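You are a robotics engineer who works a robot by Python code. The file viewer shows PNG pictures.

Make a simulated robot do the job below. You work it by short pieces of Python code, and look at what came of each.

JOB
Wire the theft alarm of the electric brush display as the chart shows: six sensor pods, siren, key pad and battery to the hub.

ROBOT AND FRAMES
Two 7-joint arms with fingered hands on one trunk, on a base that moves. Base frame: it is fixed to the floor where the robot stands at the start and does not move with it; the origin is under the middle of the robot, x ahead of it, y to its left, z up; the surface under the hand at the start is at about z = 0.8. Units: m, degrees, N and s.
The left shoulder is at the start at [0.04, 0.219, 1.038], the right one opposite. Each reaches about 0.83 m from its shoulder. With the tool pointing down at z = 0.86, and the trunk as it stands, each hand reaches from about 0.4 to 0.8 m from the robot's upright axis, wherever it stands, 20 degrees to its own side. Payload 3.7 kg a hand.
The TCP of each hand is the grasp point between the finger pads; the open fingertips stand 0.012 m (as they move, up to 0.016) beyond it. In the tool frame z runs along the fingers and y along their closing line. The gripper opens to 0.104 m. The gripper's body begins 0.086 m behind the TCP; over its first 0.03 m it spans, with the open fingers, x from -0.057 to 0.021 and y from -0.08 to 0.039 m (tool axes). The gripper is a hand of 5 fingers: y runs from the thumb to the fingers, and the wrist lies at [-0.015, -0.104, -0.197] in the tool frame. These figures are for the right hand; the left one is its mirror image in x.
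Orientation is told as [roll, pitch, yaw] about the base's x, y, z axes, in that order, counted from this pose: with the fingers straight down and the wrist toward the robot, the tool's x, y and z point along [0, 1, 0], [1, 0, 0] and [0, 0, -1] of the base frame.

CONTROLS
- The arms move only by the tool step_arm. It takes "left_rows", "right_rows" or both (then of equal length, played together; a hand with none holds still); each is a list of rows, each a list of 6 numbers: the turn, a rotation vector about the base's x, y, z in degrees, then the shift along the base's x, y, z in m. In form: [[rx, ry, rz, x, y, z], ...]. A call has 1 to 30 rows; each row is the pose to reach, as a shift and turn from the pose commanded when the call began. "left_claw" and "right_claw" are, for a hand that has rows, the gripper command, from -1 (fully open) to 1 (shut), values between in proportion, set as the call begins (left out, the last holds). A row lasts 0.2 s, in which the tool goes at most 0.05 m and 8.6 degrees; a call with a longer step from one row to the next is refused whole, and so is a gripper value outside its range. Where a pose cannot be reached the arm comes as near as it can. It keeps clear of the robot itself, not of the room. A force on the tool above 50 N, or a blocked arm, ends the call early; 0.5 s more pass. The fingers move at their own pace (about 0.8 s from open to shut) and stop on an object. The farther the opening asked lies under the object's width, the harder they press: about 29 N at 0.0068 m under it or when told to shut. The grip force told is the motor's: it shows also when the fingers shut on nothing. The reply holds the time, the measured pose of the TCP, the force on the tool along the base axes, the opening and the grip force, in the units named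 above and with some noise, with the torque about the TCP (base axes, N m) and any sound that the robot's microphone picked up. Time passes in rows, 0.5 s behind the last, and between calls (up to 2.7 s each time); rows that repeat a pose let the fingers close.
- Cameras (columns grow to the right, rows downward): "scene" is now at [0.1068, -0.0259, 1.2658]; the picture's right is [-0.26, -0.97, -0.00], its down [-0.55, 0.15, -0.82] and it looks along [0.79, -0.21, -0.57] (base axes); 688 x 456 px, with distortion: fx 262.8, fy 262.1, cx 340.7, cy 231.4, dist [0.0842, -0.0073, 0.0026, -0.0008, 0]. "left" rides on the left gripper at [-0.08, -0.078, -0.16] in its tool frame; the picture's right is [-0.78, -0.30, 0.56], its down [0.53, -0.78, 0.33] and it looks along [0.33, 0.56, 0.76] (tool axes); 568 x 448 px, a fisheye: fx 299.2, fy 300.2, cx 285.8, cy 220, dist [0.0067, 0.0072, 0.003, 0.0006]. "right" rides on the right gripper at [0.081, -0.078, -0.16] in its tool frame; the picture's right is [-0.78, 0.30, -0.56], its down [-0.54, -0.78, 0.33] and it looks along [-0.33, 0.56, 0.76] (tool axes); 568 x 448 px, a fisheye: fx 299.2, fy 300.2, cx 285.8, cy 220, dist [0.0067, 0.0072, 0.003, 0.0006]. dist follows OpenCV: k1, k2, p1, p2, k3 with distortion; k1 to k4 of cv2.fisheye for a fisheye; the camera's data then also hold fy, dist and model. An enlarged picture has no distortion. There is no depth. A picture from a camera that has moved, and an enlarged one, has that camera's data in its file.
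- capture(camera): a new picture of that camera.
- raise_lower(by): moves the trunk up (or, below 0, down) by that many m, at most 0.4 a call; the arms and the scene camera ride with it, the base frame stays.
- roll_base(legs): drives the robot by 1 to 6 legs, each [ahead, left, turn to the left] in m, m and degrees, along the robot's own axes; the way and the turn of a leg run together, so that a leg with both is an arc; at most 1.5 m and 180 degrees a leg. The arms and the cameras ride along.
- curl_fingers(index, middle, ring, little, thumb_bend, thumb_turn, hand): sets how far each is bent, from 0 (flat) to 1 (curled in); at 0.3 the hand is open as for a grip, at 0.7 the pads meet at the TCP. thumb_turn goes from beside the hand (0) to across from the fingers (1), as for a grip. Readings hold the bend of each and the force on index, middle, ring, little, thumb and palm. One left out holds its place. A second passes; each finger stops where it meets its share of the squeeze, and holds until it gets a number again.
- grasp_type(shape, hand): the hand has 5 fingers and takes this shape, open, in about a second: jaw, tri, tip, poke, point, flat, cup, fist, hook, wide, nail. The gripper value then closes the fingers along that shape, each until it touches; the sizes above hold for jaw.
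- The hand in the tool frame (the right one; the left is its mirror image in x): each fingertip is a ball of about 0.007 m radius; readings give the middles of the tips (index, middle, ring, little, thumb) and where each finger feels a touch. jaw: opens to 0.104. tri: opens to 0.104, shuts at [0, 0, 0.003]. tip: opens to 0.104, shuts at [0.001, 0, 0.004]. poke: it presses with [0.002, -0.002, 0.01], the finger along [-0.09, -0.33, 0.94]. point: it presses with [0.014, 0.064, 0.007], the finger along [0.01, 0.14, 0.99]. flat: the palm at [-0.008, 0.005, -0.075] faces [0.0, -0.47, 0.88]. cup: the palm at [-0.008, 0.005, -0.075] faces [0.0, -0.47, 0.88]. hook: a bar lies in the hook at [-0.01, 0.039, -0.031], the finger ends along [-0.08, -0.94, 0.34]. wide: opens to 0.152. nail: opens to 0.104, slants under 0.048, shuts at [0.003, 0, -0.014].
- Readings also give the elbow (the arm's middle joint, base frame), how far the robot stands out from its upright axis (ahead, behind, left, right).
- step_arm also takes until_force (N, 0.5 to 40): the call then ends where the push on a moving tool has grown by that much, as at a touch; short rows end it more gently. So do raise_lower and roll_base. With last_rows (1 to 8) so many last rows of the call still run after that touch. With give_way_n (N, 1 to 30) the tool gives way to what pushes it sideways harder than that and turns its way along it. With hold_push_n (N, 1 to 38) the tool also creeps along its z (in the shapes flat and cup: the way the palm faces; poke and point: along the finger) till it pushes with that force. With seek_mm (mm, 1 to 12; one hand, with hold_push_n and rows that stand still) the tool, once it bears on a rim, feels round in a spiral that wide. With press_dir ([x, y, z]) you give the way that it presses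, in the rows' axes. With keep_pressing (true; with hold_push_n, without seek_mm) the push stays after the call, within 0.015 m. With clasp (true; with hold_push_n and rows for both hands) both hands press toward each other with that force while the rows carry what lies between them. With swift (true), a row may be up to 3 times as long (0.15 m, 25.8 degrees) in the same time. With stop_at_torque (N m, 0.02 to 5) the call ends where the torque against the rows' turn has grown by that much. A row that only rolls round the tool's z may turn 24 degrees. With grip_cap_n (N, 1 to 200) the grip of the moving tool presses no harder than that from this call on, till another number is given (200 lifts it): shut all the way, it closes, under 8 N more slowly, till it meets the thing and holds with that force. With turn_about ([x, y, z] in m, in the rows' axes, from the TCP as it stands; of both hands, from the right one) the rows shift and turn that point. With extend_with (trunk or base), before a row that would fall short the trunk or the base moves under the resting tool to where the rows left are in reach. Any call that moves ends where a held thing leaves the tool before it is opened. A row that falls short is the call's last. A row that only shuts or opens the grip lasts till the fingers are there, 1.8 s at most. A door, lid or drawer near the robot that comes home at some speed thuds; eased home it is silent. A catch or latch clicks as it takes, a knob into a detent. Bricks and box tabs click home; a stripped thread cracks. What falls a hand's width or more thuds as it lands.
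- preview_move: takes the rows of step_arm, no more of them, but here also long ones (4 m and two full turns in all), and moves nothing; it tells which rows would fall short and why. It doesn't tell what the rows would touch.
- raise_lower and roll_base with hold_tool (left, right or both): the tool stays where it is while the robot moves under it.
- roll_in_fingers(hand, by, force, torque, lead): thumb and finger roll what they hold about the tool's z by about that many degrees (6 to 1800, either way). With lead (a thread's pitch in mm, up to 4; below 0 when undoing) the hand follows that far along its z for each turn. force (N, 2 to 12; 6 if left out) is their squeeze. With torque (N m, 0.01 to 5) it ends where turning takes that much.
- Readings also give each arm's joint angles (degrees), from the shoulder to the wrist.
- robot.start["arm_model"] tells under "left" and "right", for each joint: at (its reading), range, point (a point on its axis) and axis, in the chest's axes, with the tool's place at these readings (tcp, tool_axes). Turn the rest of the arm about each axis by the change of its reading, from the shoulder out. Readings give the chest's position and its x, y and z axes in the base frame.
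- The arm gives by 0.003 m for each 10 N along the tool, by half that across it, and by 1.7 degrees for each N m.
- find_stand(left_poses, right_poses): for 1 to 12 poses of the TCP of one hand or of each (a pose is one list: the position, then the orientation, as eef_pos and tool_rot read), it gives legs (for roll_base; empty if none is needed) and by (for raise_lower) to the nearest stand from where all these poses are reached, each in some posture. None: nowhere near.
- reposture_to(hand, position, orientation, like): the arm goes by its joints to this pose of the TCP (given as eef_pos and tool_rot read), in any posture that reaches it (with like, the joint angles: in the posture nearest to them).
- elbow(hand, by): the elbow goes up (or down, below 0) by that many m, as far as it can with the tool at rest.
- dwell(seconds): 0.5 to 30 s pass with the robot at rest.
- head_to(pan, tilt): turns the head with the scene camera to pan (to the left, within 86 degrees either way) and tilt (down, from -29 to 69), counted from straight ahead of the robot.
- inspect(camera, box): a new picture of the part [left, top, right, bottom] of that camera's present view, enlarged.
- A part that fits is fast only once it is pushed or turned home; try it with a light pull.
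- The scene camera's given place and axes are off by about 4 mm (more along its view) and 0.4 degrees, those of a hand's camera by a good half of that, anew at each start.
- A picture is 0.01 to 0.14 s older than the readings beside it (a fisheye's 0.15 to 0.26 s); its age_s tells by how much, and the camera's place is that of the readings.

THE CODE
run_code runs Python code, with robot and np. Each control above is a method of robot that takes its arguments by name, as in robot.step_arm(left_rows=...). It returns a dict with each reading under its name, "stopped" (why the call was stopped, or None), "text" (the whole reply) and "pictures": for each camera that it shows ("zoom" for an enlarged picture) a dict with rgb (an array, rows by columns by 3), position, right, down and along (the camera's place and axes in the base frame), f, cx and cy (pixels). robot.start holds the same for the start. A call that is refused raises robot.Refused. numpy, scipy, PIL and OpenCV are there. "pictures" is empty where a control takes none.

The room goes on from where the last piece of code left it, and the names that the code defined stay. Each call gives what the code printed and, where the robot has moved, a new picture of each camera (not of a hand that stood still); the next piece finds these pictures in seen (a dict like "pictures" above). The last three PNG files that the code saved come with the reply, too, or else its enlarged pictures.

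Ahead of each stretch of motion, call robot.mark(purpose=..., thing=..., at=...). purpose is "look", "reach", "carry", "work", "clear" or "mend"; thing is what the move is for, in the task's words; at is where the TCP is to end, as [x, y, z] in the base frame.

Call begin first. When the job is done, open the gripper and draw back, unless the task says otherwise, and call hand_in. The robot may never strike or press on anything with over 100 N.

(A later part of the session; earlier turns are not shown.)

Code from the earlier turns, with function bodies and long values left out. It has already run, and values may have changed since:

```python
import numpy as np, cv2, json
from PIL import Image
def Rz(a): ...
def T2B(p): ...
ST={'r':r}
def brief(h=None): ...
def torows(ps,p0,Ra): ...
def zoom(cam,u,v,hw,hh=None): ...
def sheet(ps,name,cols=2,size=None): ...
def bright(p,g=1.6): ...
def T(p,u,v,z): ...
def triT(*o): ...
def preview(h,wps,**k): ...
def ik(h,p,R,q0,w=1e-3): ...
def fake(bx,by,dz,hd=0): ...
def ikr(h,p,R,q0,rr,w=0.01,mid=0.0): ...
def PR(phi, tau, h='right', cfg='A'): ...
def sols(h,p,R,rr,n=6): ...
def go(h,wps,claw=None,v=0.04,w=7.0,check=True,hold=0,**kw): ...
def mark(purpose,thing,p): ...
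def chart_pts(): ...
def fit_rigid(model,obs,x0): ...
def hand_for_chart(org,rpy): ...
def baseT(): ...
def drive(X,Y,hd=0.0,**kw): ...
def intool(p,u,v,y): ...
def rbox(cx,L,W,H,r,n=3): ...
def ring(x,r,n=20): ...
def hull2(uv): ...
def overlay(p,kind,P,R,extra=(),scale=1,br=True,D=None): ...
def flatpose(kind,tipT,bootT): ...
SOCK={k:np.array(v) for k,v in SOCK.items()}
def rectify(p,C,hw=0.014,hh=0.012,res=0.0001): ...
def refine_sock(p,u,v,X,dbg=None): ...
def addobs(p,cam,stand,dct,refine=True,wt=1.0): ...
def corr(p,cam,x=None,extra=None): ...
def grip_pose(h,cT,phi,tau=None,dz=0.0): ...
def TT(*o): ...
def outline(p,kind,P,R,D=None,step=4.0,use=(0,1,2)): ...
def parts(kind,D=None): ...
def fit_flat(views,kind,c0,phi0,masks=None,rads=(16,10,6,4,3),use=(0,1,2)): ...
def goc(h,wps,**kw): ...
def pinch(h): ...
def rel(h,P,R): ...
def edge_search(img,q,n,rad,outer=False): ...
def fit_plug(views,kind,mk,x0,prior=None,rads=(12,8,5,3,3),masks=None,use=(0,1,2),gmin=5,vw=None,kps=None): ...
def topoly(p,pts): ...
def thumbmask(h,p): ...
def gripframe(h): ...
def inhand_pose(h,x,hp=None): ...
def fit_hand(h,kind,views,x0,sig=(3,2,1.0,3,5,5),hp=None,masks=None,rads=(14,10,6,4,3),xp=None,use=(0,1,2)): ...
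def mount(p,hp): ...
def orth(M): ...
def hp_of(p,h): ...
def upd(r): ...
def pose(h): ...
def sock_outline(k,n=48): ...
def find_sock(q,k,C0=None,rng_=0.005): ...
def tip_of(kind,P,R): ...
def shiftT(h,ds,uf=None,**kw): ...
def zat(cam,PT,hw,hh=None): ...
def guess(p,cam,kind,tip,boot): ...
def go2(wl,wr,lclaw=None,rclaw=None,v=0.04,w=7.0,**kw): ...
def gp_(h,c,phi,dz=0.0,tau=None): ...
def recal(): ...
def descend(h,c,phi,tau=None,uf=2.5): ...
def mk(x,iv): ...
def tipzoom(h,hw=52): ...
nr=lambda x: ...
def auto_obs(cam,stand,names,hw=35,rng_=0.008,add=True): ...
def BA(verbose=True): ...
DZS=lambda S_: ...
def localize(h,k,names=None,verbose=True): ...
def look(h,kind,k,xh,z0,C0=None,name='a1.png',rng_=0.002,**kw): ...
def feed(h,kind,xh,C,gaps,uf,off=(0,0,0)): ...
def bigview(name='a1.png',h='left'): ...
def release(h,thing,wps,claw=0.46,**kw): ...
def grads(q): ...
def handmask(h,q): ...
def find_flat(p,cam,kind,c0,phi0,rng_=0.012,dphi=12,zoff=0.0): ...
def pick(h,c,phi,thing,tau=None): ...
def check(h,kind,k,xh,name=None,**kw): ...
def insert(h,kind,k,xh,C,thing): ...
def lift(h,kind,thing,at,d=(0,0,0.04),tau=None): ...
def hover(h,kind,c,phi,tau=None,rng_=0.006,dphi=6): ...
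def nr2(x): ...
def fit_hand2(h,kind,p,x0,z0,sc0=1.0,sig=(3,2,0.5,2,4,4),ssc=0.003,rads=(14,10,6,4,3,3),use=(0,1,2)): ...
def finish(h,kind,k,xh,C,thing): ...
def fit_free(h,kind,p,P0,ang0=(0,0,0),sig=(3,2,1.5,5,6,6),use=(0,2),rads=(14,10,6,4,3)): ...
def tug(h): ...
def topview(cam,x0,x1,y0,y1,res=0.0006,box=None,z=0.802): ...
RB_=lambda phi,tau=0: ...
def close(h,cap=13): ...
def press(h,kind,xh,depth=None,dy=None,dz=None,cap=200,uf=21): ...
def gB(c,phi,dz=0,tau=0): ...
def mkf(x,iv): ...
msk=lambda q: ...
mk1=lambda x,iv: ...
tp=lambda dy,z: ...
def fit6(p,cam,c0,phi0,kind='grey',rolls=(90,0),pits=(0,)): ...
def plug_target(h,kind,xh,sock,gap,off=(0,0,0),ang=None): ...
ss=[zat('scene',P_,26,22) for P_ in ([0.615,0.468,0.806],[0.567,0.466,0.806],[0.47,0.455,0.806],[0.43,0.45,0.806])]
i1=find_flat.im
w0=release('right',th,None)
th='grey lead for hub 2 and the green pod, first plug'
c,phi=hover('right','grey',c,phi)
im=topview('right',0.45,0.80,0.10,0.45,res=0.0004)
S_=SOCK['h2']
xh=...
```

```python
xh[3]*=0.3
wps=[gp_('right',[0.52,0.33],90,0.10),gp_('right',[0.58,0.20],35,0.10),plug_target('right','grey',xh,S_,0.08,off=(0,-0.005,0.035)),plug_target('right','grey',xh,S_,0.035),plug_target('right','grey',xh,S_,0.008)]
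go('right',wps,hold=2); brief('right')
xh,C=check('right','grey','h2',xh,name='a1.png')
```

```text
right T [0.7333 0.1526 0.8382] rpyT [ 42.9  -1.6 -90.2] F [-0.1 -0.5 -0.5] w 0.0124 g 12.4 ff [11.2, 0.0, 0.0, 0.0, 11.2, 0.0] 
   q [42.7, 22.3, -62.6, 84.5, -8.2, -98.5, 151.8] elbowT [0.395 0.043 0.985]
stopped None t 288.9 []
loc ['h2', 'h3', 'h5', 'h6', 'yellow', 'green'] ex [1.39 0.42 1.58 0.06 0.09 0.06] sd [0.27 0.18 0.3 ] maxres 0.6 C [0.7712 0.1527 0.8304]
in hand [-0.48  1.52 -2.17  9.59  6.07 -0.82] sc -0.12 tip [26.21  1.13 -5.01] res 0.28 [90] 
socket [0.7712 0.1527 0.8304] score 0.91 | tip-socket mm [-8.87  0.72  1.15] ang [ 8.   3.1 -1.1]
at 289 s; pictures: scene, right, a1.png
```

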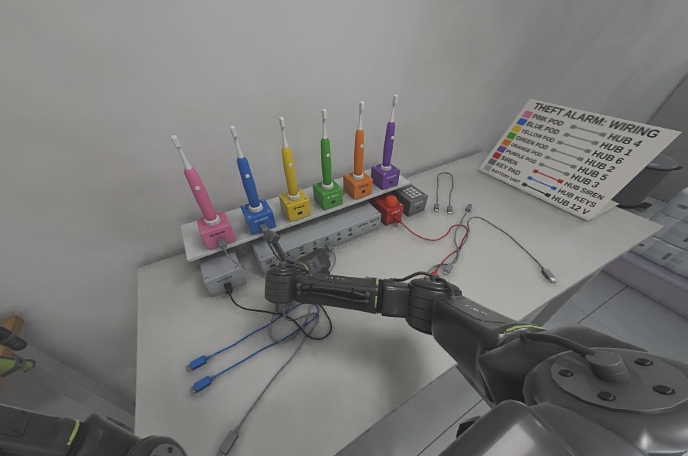

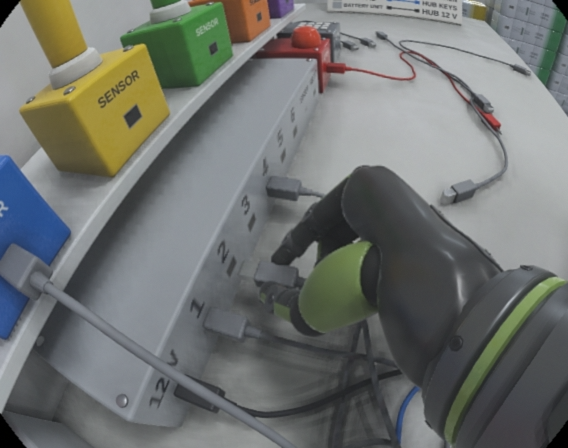

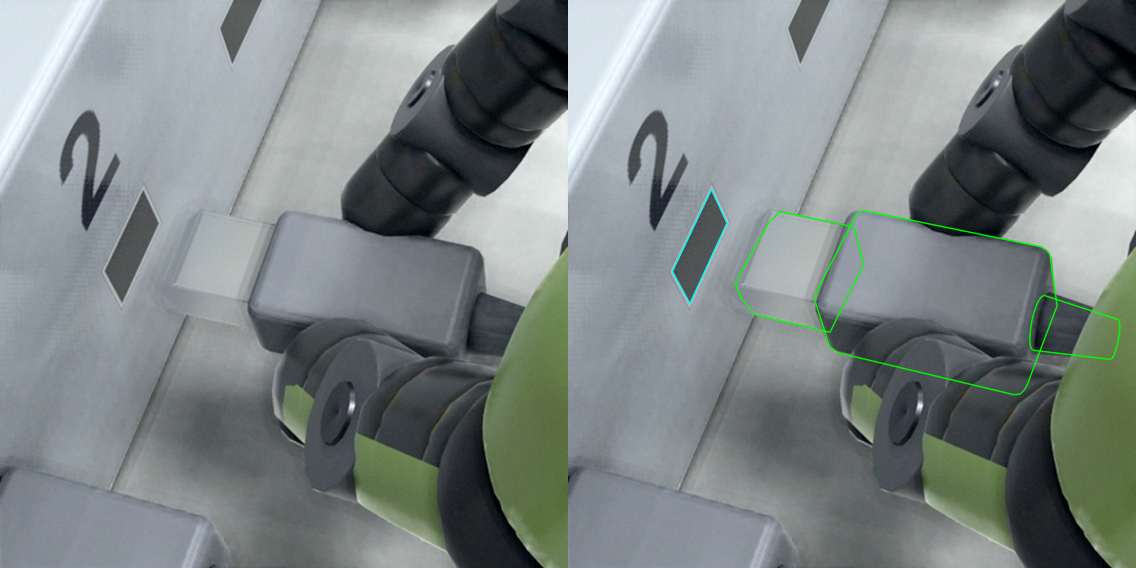

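```python
xh=np.array([-0.7,1.43,-2.17,4.0,3.5,0.0])
ok=finish('right','grey','h2',xh,C,th); sheet(finish.ims,'a1.png')
```

```text
right T [0.7464 0.1521 0.8342] rpyT [ 43.4  -4.1 -90.2] F [-4.  -0.8  0.5] w 0.0125 g 12.8 ff [12.4, 0.1, 0.0, 0.0, 11.5, 0.1] 
   q [43.8, 20.2, -63.4, 79.3, -10.2, -96.9, 151.5] elbowT [0.398 0.052 0.984]
stopped None t 291.4 []
heard None
loc ['h3', 'h5', 'h6', 'yellow', 'green'] ex [ 0.57 -0.23  1.81  0.07  0.04 -0.07] sd [0.38 0.25 0.3 ] maxres 0.3 C [0.7719 0.1536 0.8301]
in hand [-1.14  1.25 -2.01 -0.36  1.95  2.06] sc 0.11 tip [25.67  2.21 -2.92] res 0.27 [54] 
socket [0.772  0.1536 0.8301] score 0.42 | tip-socket mm [ 2.95  0.23 -0.31] ang [-4.6 -1.3  1.9]
press 0.0168 0.0006 0.0006
right T [0.7589 0.1533 0.8361] rpyT [ 43.1  -4.1 -90.4] F [-16.5  -1.7   3.4] w 0.0106 g 29.2 ff [28.9, 0.0, 0.0, 0.1, 29.2, 0.0] 
   q [45.2, 18.4, -62.8, 75.1, -9.8, -94.9, 150.5] elbowT [0.408 0.063 0.989]
stopped None t 293.6 ['heard: snap']
['heard: snap']
right T [0.7568 0.1523 0.836 ] rpyT [ 43.6  -4.1 -90.4] F [ 3.2 -1.6  0.5] w 0.0105 g 29.0 ff [27.4, 0.1, 0.1, 0.0, 26.0, 0.0] 
   q [44.3, 19.1, -62.7, 77.2, -10.6, -95.6, 150.9] elbowT [0.405 0.058 0.987]
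stopped None t 294.5 []
pull [ 1.8952 -1.7744  0.32  ]
OK True
at 295 s; pictures: scene, right, a1.png
```

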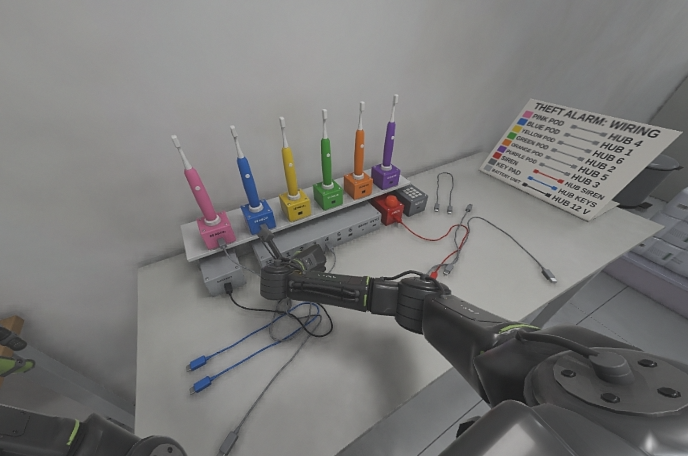

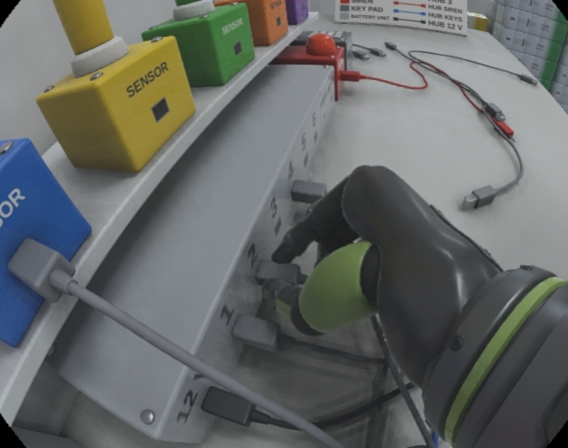

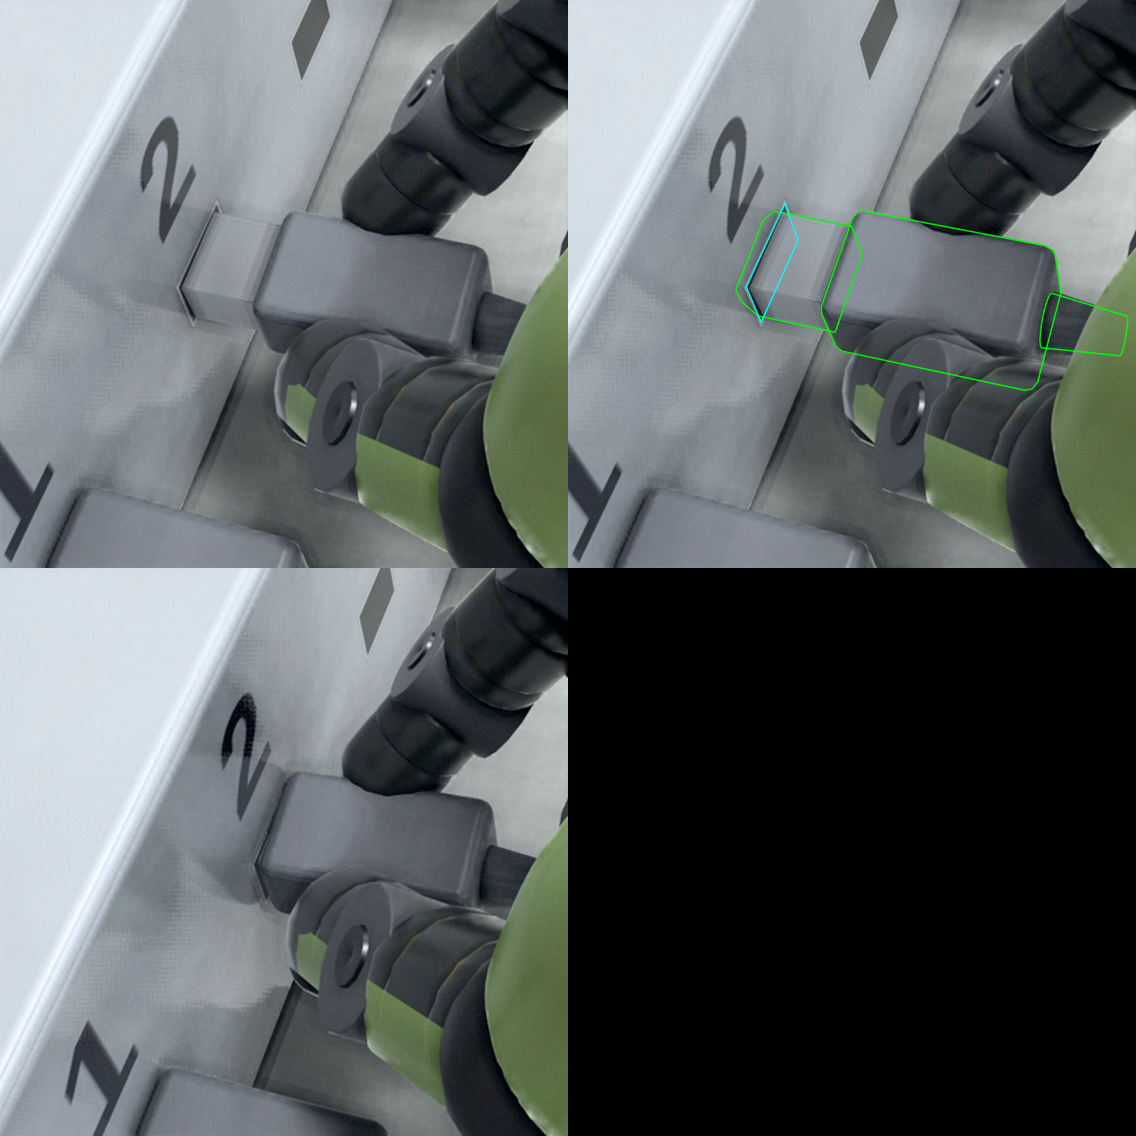

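```python
w0=release('right',th,None)
th='grey lead for hub 6 and the yellow pod, first plug'
go('right',w0+[gp_('right',[0.63,0.11],35,0.11),gp_('right',[0.55,0.045],100,0.10)]); brief('right')
mark('reach',th,gp_('right',[0.533,-0.2],112,0)[0])
drive(0.14,0.115)
im=topview('right',0.45,0.75,-0.35,-0.05,res=0.0004); Image.fromarray(im).save('a1.png')
o1=zat('right',[0.533,-0.19,0.806],55); Image.fromarray(bright(o1)).save('a2.png')
```

```text
right T [0.5484 0.0416 0.914 ] rpyT [40.1 -0.1 10.1] F [ 0.7 -0.5 -1.2] w 0.029 g 0.0 ff [0.1, 0.1, 0.1, 0.0, 0.0, 0.0] 
   q [35.5, 87.6, -61.1, 103.5, 138.4, -31.0, -20.1] elbowT [ 0.209 -0.172  1.177]
stopped None t 300.9 []
base [ 0.1421  0.109  -0.1   ] None
at 304 s; pictures: scene, right, left, a1.png, a2.png
```

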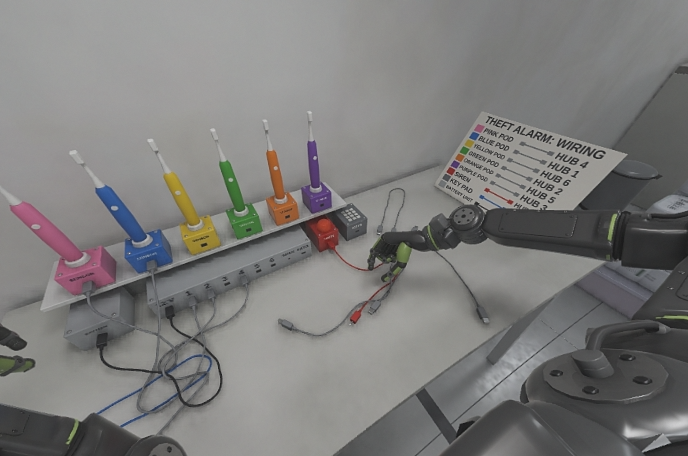

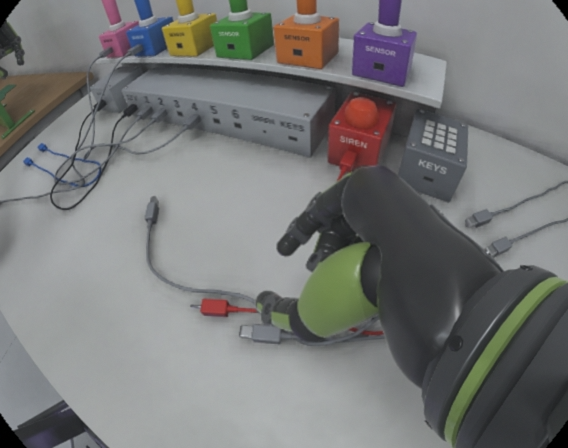

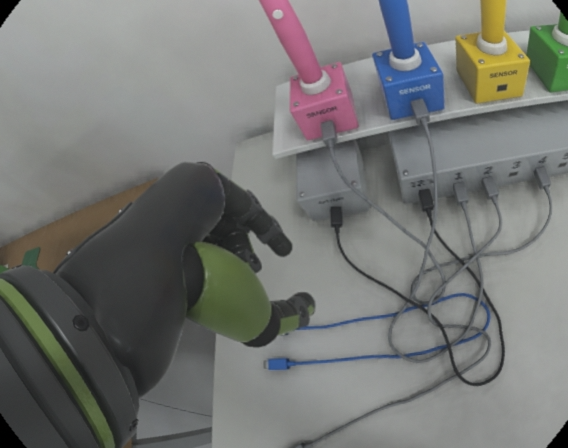

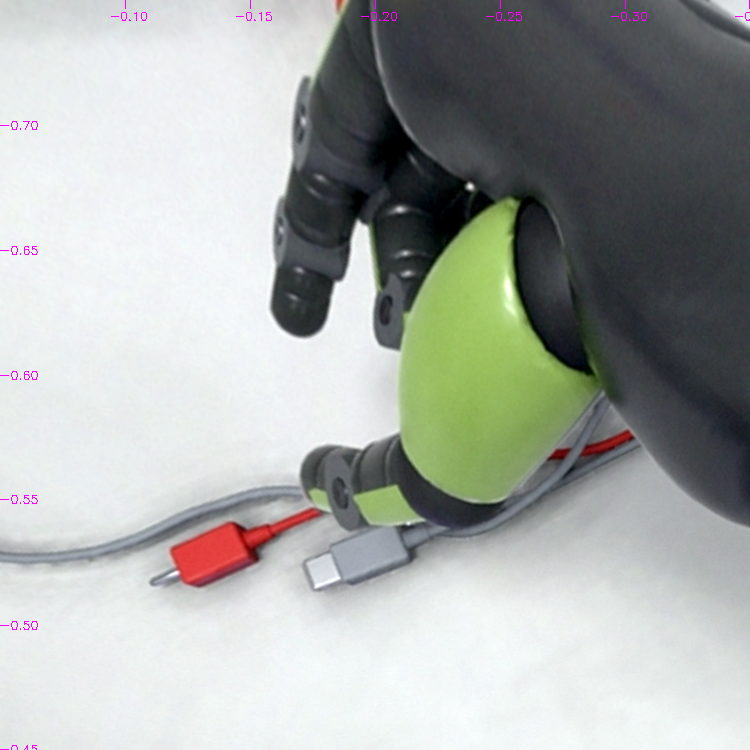

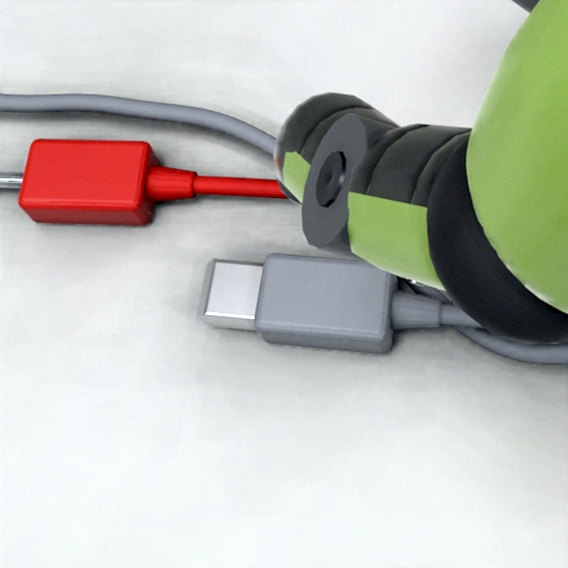

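```python
s1=zat('scene',[0.545,-0.21,0.803],30,20); s2=zat('scene',[0.60,-0.33,0.803],40,27); l1=zat('left',[0.6,0.25,0.803],90); o2=zat('right',[0.57,-0.29,0.803],45)
sheet([bright(s1),bright(s2),bright(l1),bright(o2)],'a1.png')
```

```text
at 304 s; pictures: a1.png
```

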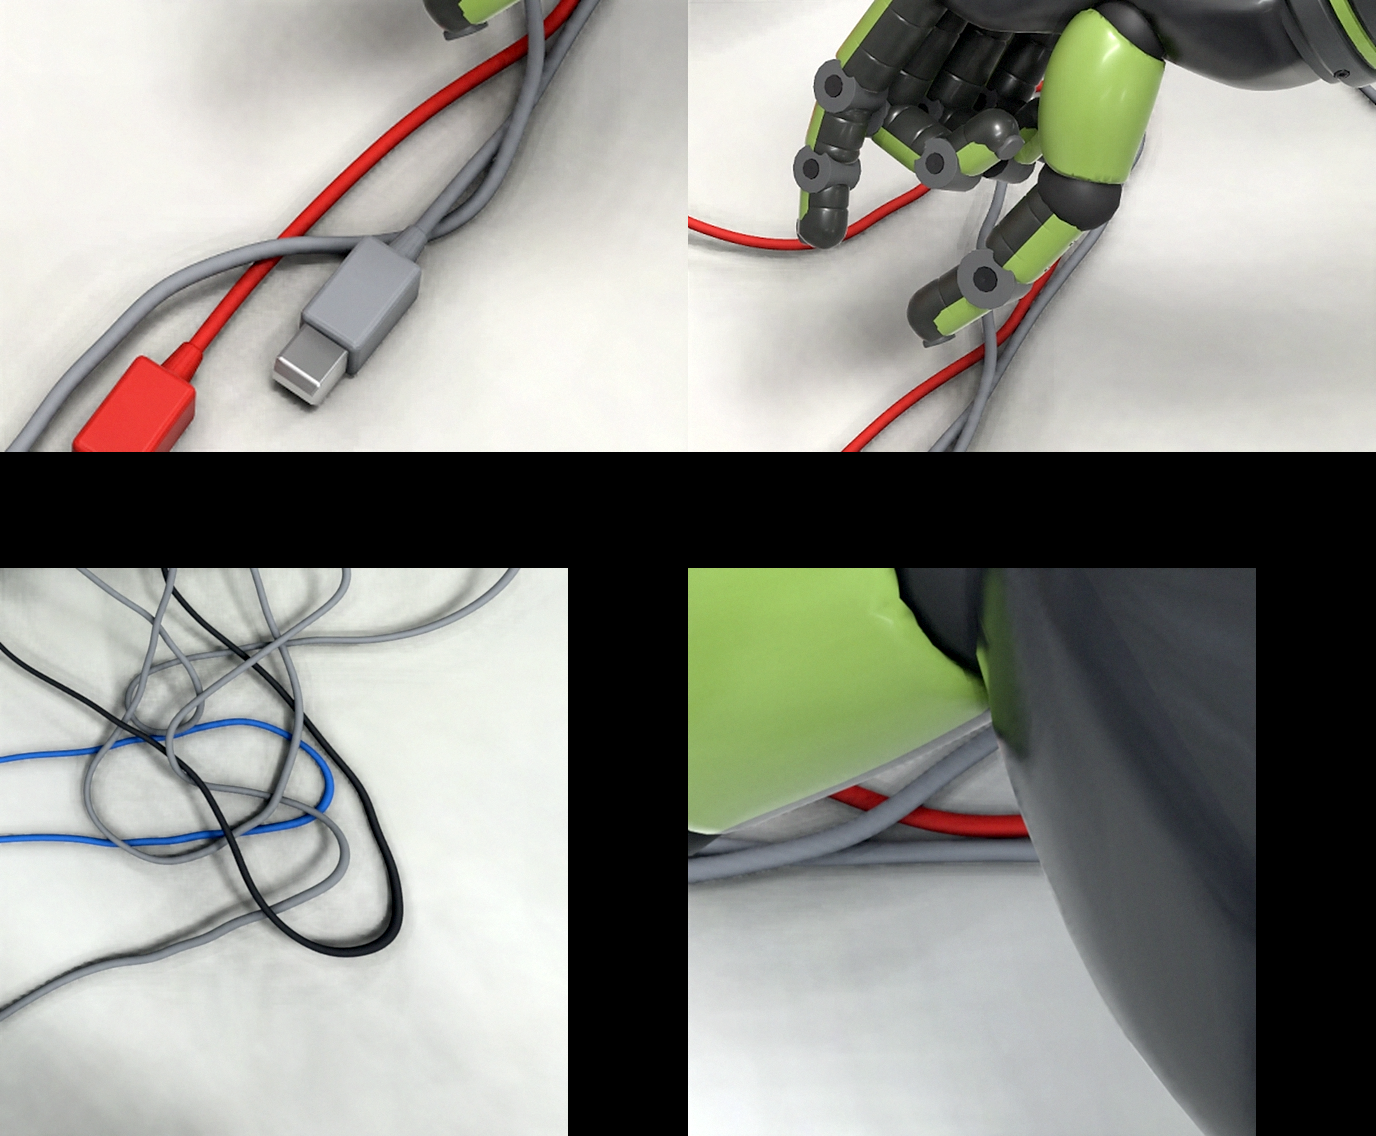

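```python
c,phi=guess(s1,'scene','grey',(292,383),(425,228)); c,phi=find_flat(s1,'scene','grey',c,phi,rng_=0.004,dphi=8); i1=find_flat.im
q=corr(s1,'scene')
def inplug(u,v,z): return ((Rz(-phi)@(T(q,u,v,z)-c))*1e3).round(1)
for nm,u,v,z in (('RM',355,246,0.802),('RM',320,246,0.804),('RM',280,249,0.8052),('RM',230,260,0.804),('red',300,228,0.8015),('red',250,283,0.8015),('red',205,340,0.804)):
    print(nm,inplug(u,v,z))
Image.fromarray(i1).save('a1.png')
```

```text
flat [ 0.5279 -0.2009  0.806 ] 110.2 score 0.34
RM [-14.3 -10.8  -4. ]
RM [ -7.9 -16.5  -2. ]
RM [ -0.6 -22.8  -0.8]
RM [  8.5 -30.4  -2. ]
red [-10.4 -23.7  -4.5]
red [  9.1 -24.1  -4.5]
red [ 29.  -22.4  -2. ]
at 304 s; pictures: a1.png
```

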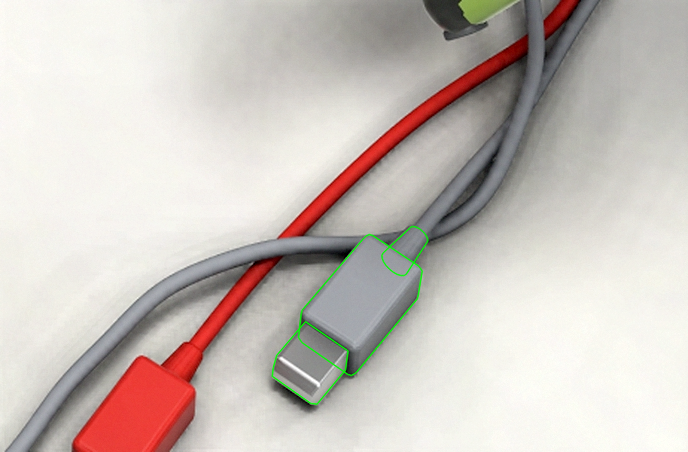

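```python
ex=Rz(phi)@np.array([1,0,0.]); ey=Rz(phi)@np.array([0,1,0.])
go('right',[gp_('right',c+ex*0.008+ey*0.002,phi,0.05),gp_('right',c+ex*0.008+ey*0.002,phi,0.024)],claw=0.54,hold=1); brief('right')
c,phi=hover('right','grey',c,phi); Image.fromarray(find_flat.im).save('a1.png'); print(ST['r']['right_fingertips'])
```

```text
right T [ 0.5261 -0.1962  0.8373] rpyT [39.8 -0.1 20.3] F [-0.1  0.3 -0.2] w 0.0229 g 0.0 ff [0.0, 0.0, 0.0, 0.0, 0.1, 0.1] 
   q [29.3, 78.7, -62.1, 95.0, 142.1, -35.9, -37.6] elbowT [ 0.228 -0.42   1.134]
stopped None t 304.9 []
flat [ 0.5296 -0.1991  0.806 ] 111.2 score 0.26
[[0.0004, 0.0191, 0.0036], [-0.0093, -0.0045, -0.0472], [-0.0253, -0.0077, -0.0552], [-0.0366, -0.0076, -0.0618], [0.0006, -0.0198, 0.0032]]
at 305 s; pictures: scene, right, a1.png
```

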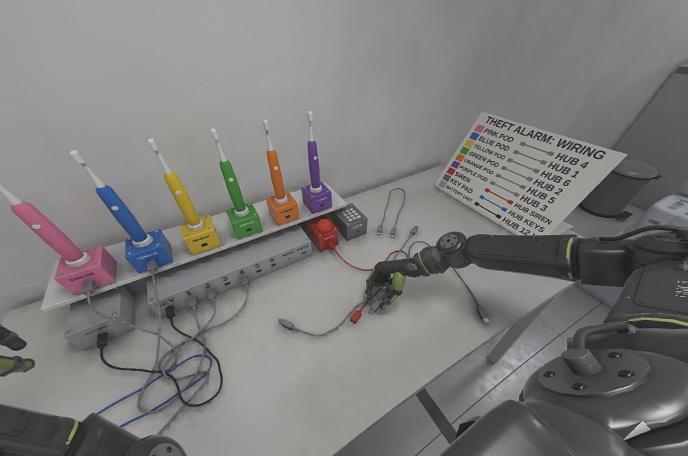

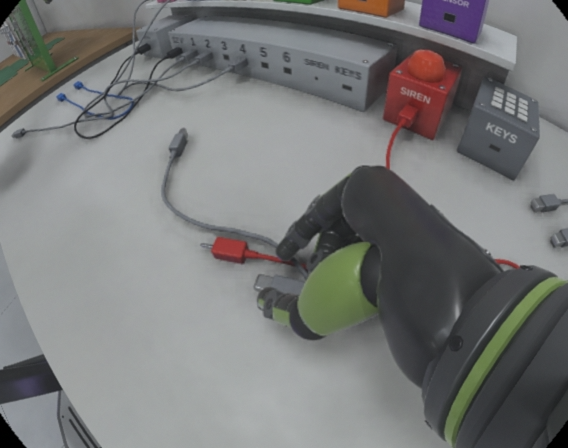

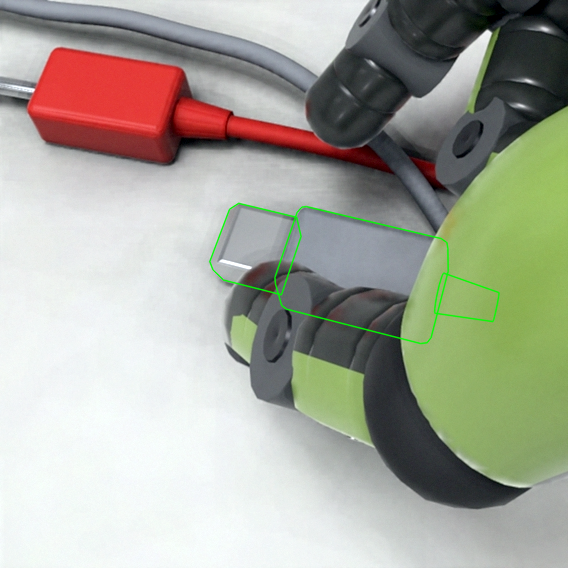

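```python
ex=Rz(phi)@np.array([1,0,0.]); ey=Rz(phi)@np.array([0,1,0.])
p0,Ra=pose('right')
ps=[gp_('right',c+ex*a+ey*0.0018,phi,z_) for a,z_ in ((0.009,0.014),(0.009,0.007),(0.008,0.003),(0.005,0.001),(0.002,0.0002),(0.0005,-0.0008))]
r=upd(robot.step_arm(right_rows=torows(ps,p0,Ra),until_force=2.5)); brief('right'); print(pinch('right'),(Rz(-phi)@(pinch('right')-c)).round(4),r.get('right_touch'))
Image.fromarray(bright(tipzoom('right'))).save('a1.png')
```

```text
right T [ 0.5256 -0.1961  0.812 ] rpyT [40.   0.1 21. ] F [ 0.6 -0.2  0.7] w 0.0236 g 0.0 ff [0.0, 0.0, 0.0, 0.0, 0.2, 0.0] 
   q [27.5, 75.2, -61.7, 90.8, 142.4, -37.0, -40.9] elbowT [ 0.24  -0.413  1.117]
stopped stopped in row 6 (right hand): the force on the tool changed by as much as was asked; the commanded pose now lies on the row's line, as far along as the tool got t 306.9 []
[ 0.5247 -0.1937  0.8089] [0.0068 0.0026 0.0029] None
at 307 s; pictures: scene, right, a1.png
```

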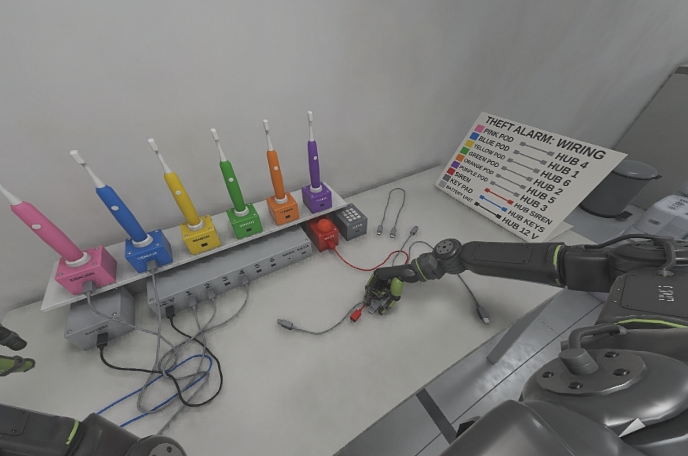

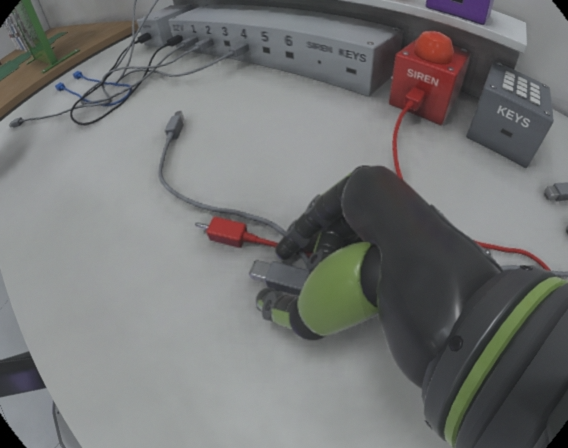

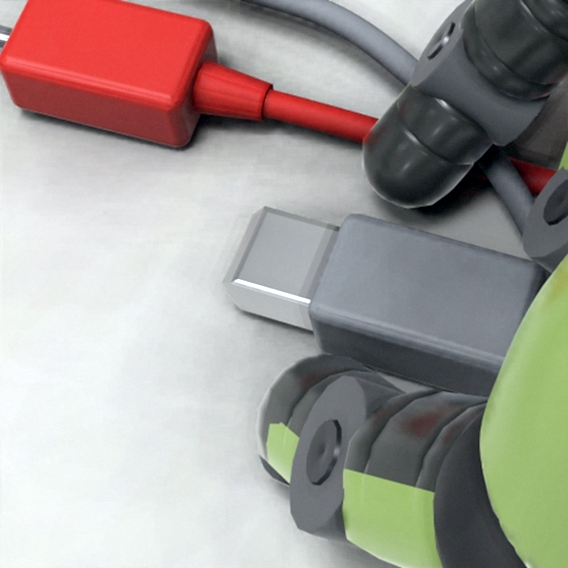

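```python
S_=SOCK['h6']
shiftT('right',[-ex*0.003-ey*0.0005+[0,0,0.0005],-ex*0.0068-ey*0.0012+[0,0,0.0003]])
close('right')
xh=lift('right','grey',th,T2B([0.755,S_[1],0.835]),d=(0.012,0.0,0.04)); Image.fromarray(lift.im).save('a1.png')
```

```text
right T [ 0.5279 -0.2022  0.8123] rpyT [40.   0.1 21.1] F [0.3 0.3 0.2] w 0.0236 g 0.0 ff [0.0, 0.0, 0.0, 0.1, 0.1, 0.1] 
   q [27.6, 75.0, -61.2, 89.5, 142.7, -38.3, -41.4] elbowT [ 0.238 -0.41   1.115]
stopped None t 307.5 []
closed w 0.0127 g 12.9 [12.0, 0.1, 0.0, 0.0, 12.1, 0.1] [[0.0012, 0.0072, 0.0043], None, None, None, [0.0007, -0.0104, 0.0032]]
right T [ 0.5399 -0.2022  0.8515] rpyT [40.1  0.1 21. ] F [ 0.6 -0.5 -0.1] w 0.0127 g 13.4 ff [12.0, 0.1, 0.0, 0.0, 12.1, 0.0] 
   q [31.7, 77.5, -60.2, 92.5, 139.0, -40.3, -33.9] elbowT [ 0.235 -0.416  1.131]
stopped None t 310.3 []
in hand [-2.98  0.58 -1.87 -0.48 -1.55 -1.65] sc 0.11 tip [23.84 -0.19 -1.14] res 0.17 [113]
at 310 s; pictures: scene, right, a1.png
```

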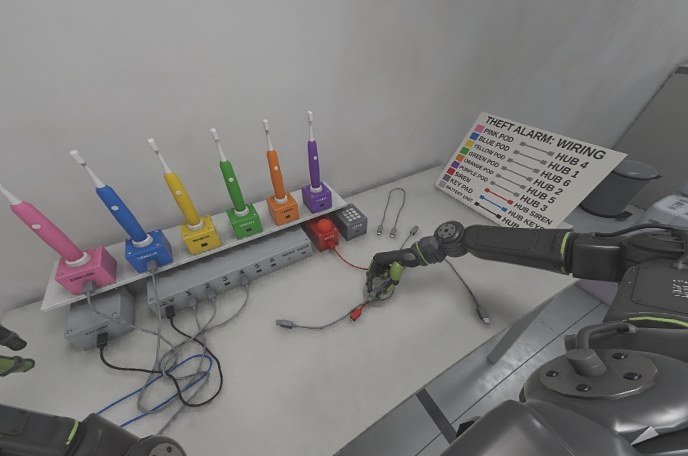

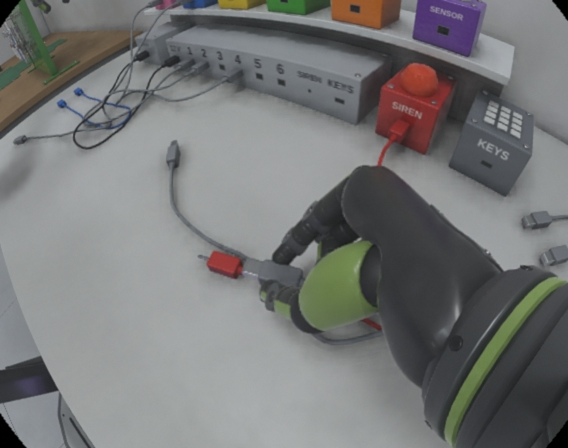

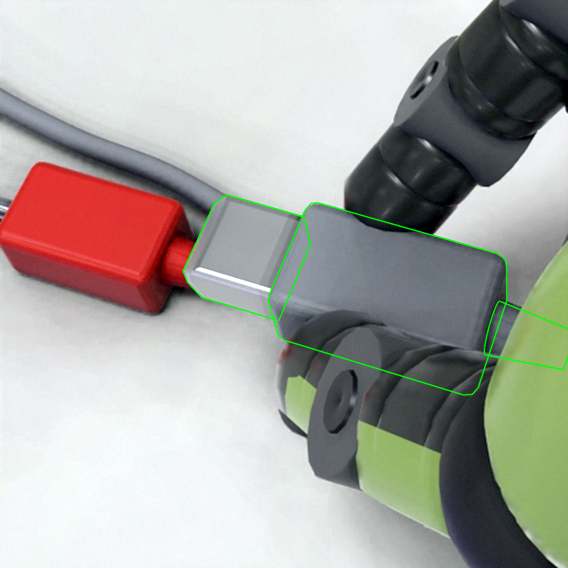

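```python
xh[3]*=0.3
wps=[gp_('right',[0.60,-0.12],65,0.06),plug_target('right','grey',xh,S_,0.08,off=(0,-0.01,0.025),ang=(0,0,18)),plug_target('right','grey',xh,S_,0.035),plug_target('right','grey',xh,S_,0.008)]
go('right',wps,hold=2); brief('right')
xh0=xh.copy(); xh,C=check('right','grey','h6',xh,name='a1.png')
```

```text
right T [ 0.7392 -0.0144  0.8372] rpyT [ 38.4  -0.  -88.2] F [0.9 0.1 0.2] w 0.0123 g 13.0 ff [11.7, 0.0, 0.0, 0.1, 11.7, 0.1] 
   q [40.8, 6.4, -53.9, 75.5, -16.3, -100.3, 142.4] elbowT [ 0.4   -0.128  0.969]
stopped None t 315.9 []
loc ['h5', 'h6', 'hS', 'hK', 'green', 'orange'] ex [-0.71 -0.3   1.56  0.15  0.07  0.05] sd [0.33 0.24 0.23] maxres 1.1 C [ 0.7733 -0.0143  0.8305]
in hand [-1.8   0.07 -2.05 -0.02 -2.82  2.74] sc -0.04 tip [24.99  1.35 -0.73] res 0.23 [101] 
socket [ 0.7734 -0.0143  0.8305] score 0.84 | tip-socket mm [-6.74  2.1   2.18] ang [ 0.1 -1.2  4.5]
at 318 s; pictures: scene, right, a1.png
```

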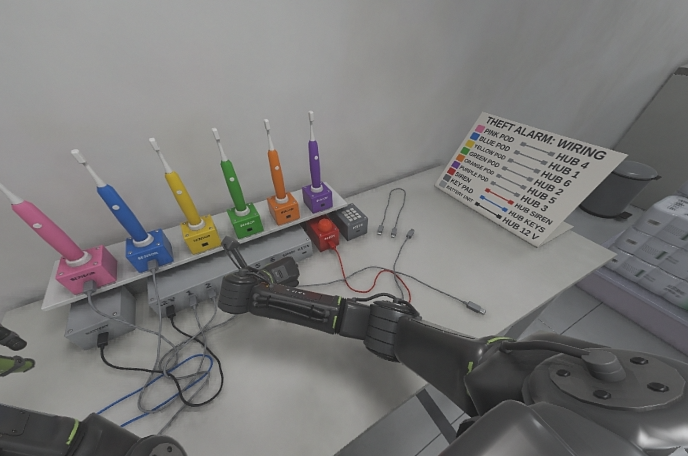

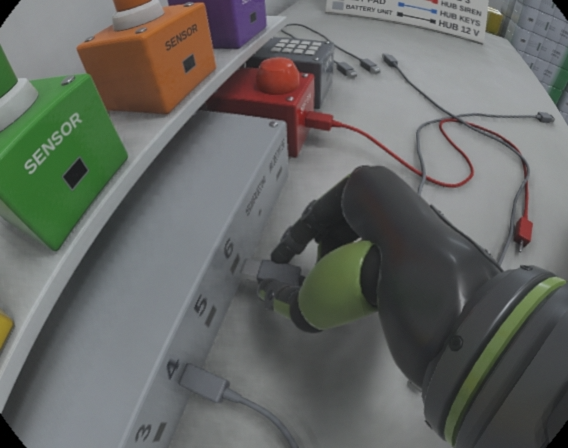

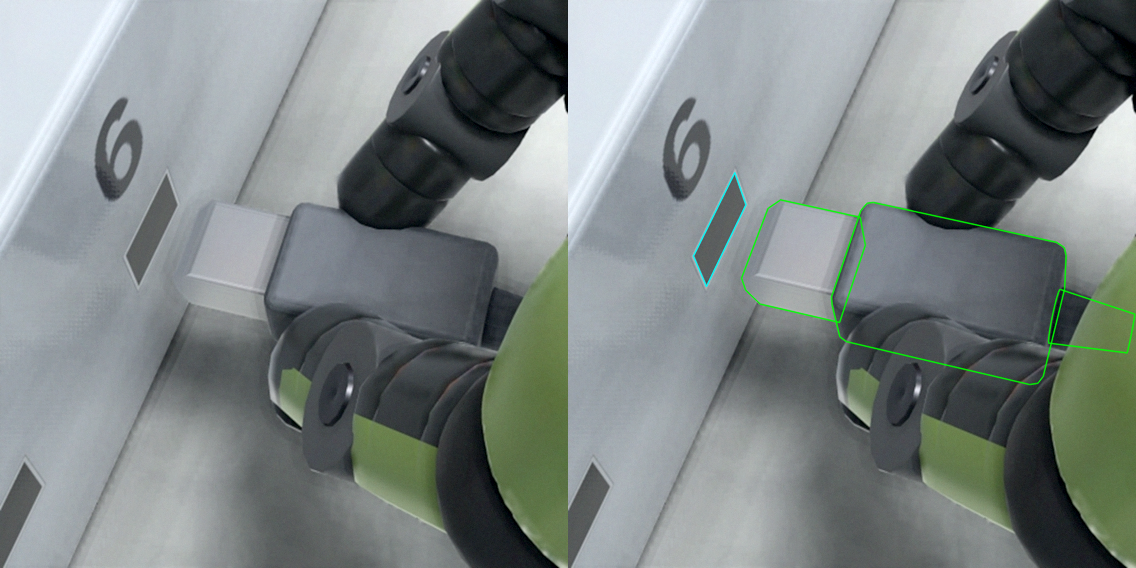

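```python
ok=finish('right','grey','h6',xh,C,th); sheet(finish.ims,'a1.png')
```

```text
right T [ 0.7507 -0.0161  0.835 ] rpyT [ 37.3   0.3 -92.7] F [-3.9 -0.1  0.3] w 0.0119 g 12.9 ff [12.5, 0.1, 0.0, 0.1, 12.2, 0.0] 
   q [43.9, 2.9, -53.1, 67.4, -15.3, -100.5, 144.5] elbowT [ 0.41  -0.107  0.978]
stopped None t 319.9 []
heard None
loc ['h5', 'hS', 'hK', 'orange'] ex [-0.58  1.32  2.21 -0.07  0.09  0.12] sd [0.37 0.42 0.42] maxres 1.9 C [ 0.7733 -0.0153  0.8295]
in hand [-2.42 -0.14 -2.15 -0.5  -1.37  4.26] sc -0.07 tip [24.34  1.85 -1.51] res 0.21 [50] 
socket [ 0.7735 -0.0154  0.8295] score 0.29 | tip-socket mm [ 3.95 -0.05 -0.35] ang [-0.   1.3  1.6]
press 0.0159 0.0007 -0.0002
right T [ 0.7609 -0.0145  0.8367] rpyT [ 36.8   0.1 -92.9] F [-15.4   0.1   2.3] w 0.0099 g 29.2 ff [29.3, 0.1, 0.0, 0.0, 29.9, 0.0] 
   q [45.8, 1.1, -52.4, 62.3, -15.0, -98.5, 144.1] elbowT [ 0.419 -0.1    0.987]
stopped None t 322.1 ['heard: snap']
['heard: snap']
right T [ 0.7582 -0.0142  0.8354] rpyT [ 37.1  -0.1 -92.7] F [ 1.  -0.8 -1.7] w 0.0099 g 29.0 ff [27.0, 0.0, 0.0, 0.0, 26.6, 0.0] 
   q [44.8, 1.8, -52.6, 64.8, -15.7, -99.5, 144.3] elbowT [ 0.416 -0.104  0.985]
stopped None t 322.9 []
pull [ 0.6615 -0.5406 -0.56  ]
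right T [ 0.7578 -0.0136  0.8357] rpyT [ 37.2  -0.1 -92.6] F [4.6 0.8 0.1] w 0.0097 g 29.5 ff [26.2, 0.0, 0.0, 0.1, 26.8, 0.0] 
   q [44.6, 1.9, -52.6, 65.2, -15.8, -99.5, 144.3] elbowT [ 0.414 -0.104  0.978]
stopped None t 323.6 []
pull [ 3.4289  0.6105 -0.33  ]
OK True
at 324 s; pictures: scene, right, a1.png
```

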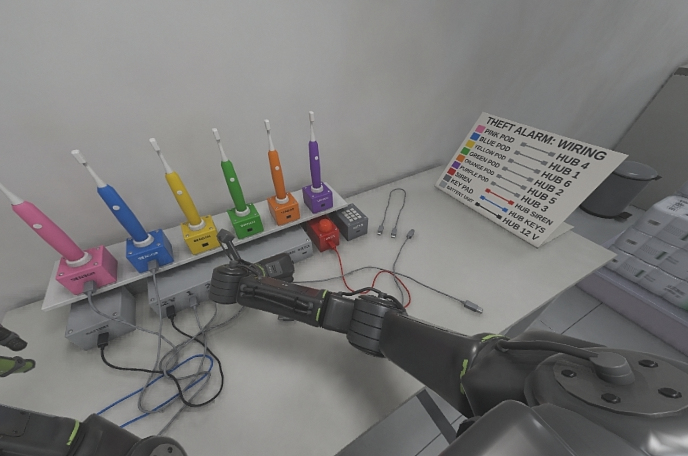

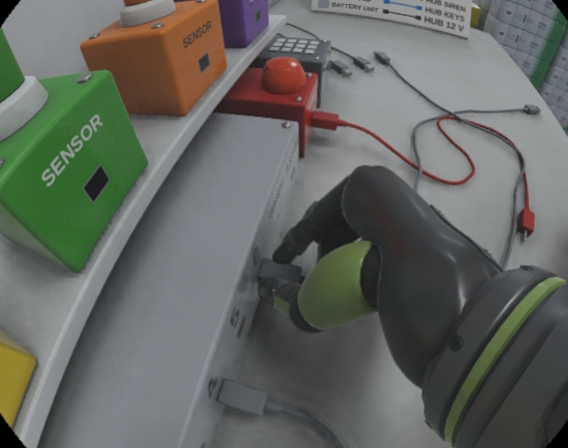

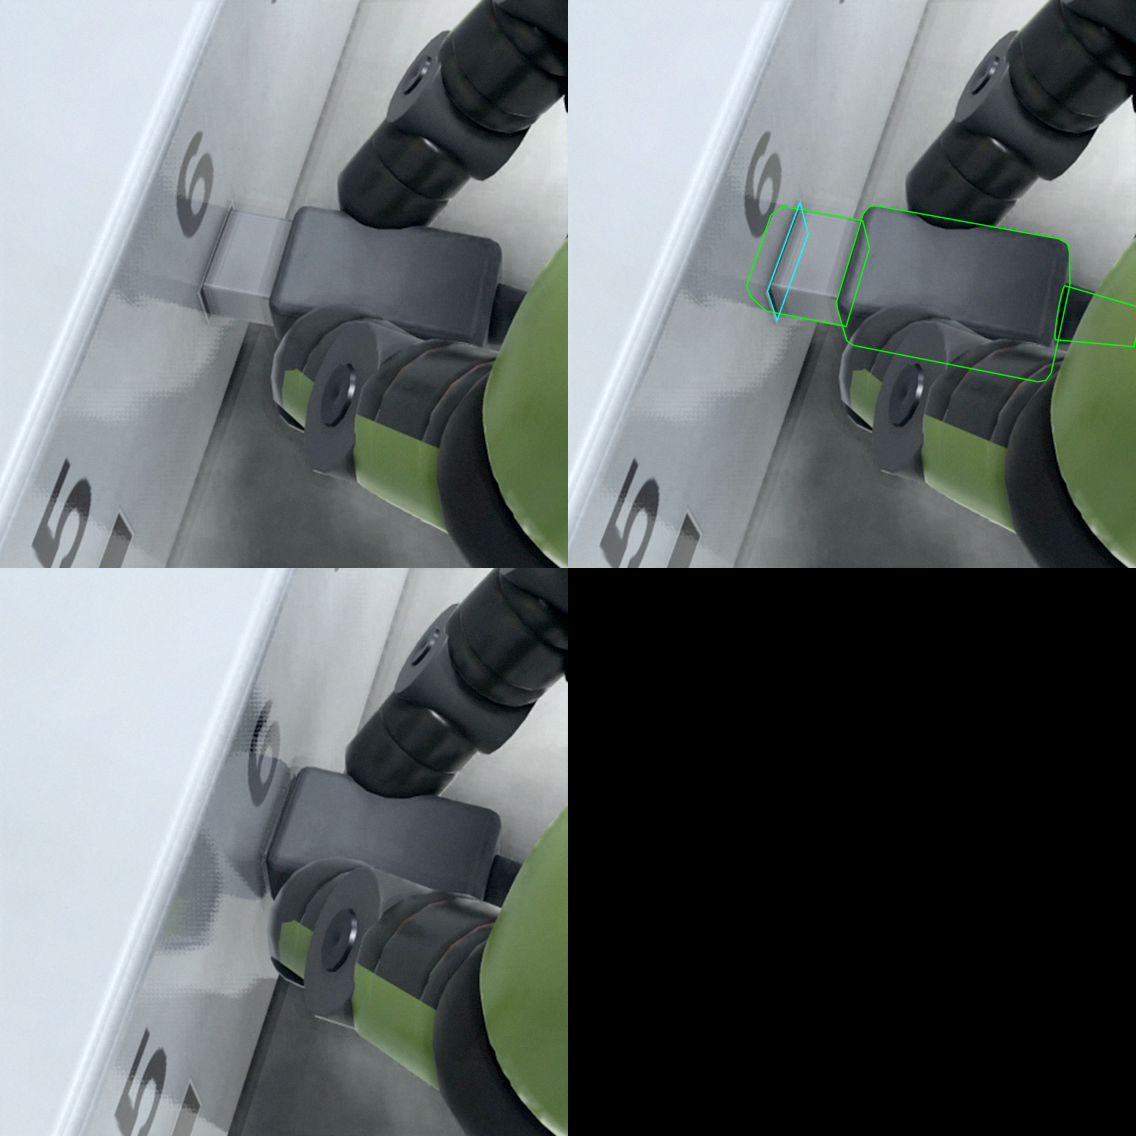

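```python
o1=zoom('right',520,225,42); o2=zoom('right',480,140,70); s1=zat('scene',[0.43,-0.40,0.806],25,18); s2=zat('scene',[0.70,-0.47,0.806],25,18)
sheet([bright(o1),bright(o2),bright(s1),bright(s2)],'a1.png')
l1=zat('left',[0.59,0.01,0.806],25); Image.fromarray(bright(l1)).save('a2.png')
```

```text
Traceback (most recent call last):
  File "code138", line 4, in <module>
    l1=zat('left',[0.59,0.01,0.806],25); Image.fromarray(bright(l1)).save('a2.png')
  File "code55", line 12, in zat
    return zoom(cam,u,v,hw,hh)
  File "code12", line 6, in zoom
    return robot.inspect(camera=cam,box=b)['pictures']['zoom']
           ~~~~~~~~~~~~~^^^^^^^^^^^^^^^^^^
Refused: 585 is not a number from 0 to 568
at 324 s; pictures: a1.png
```

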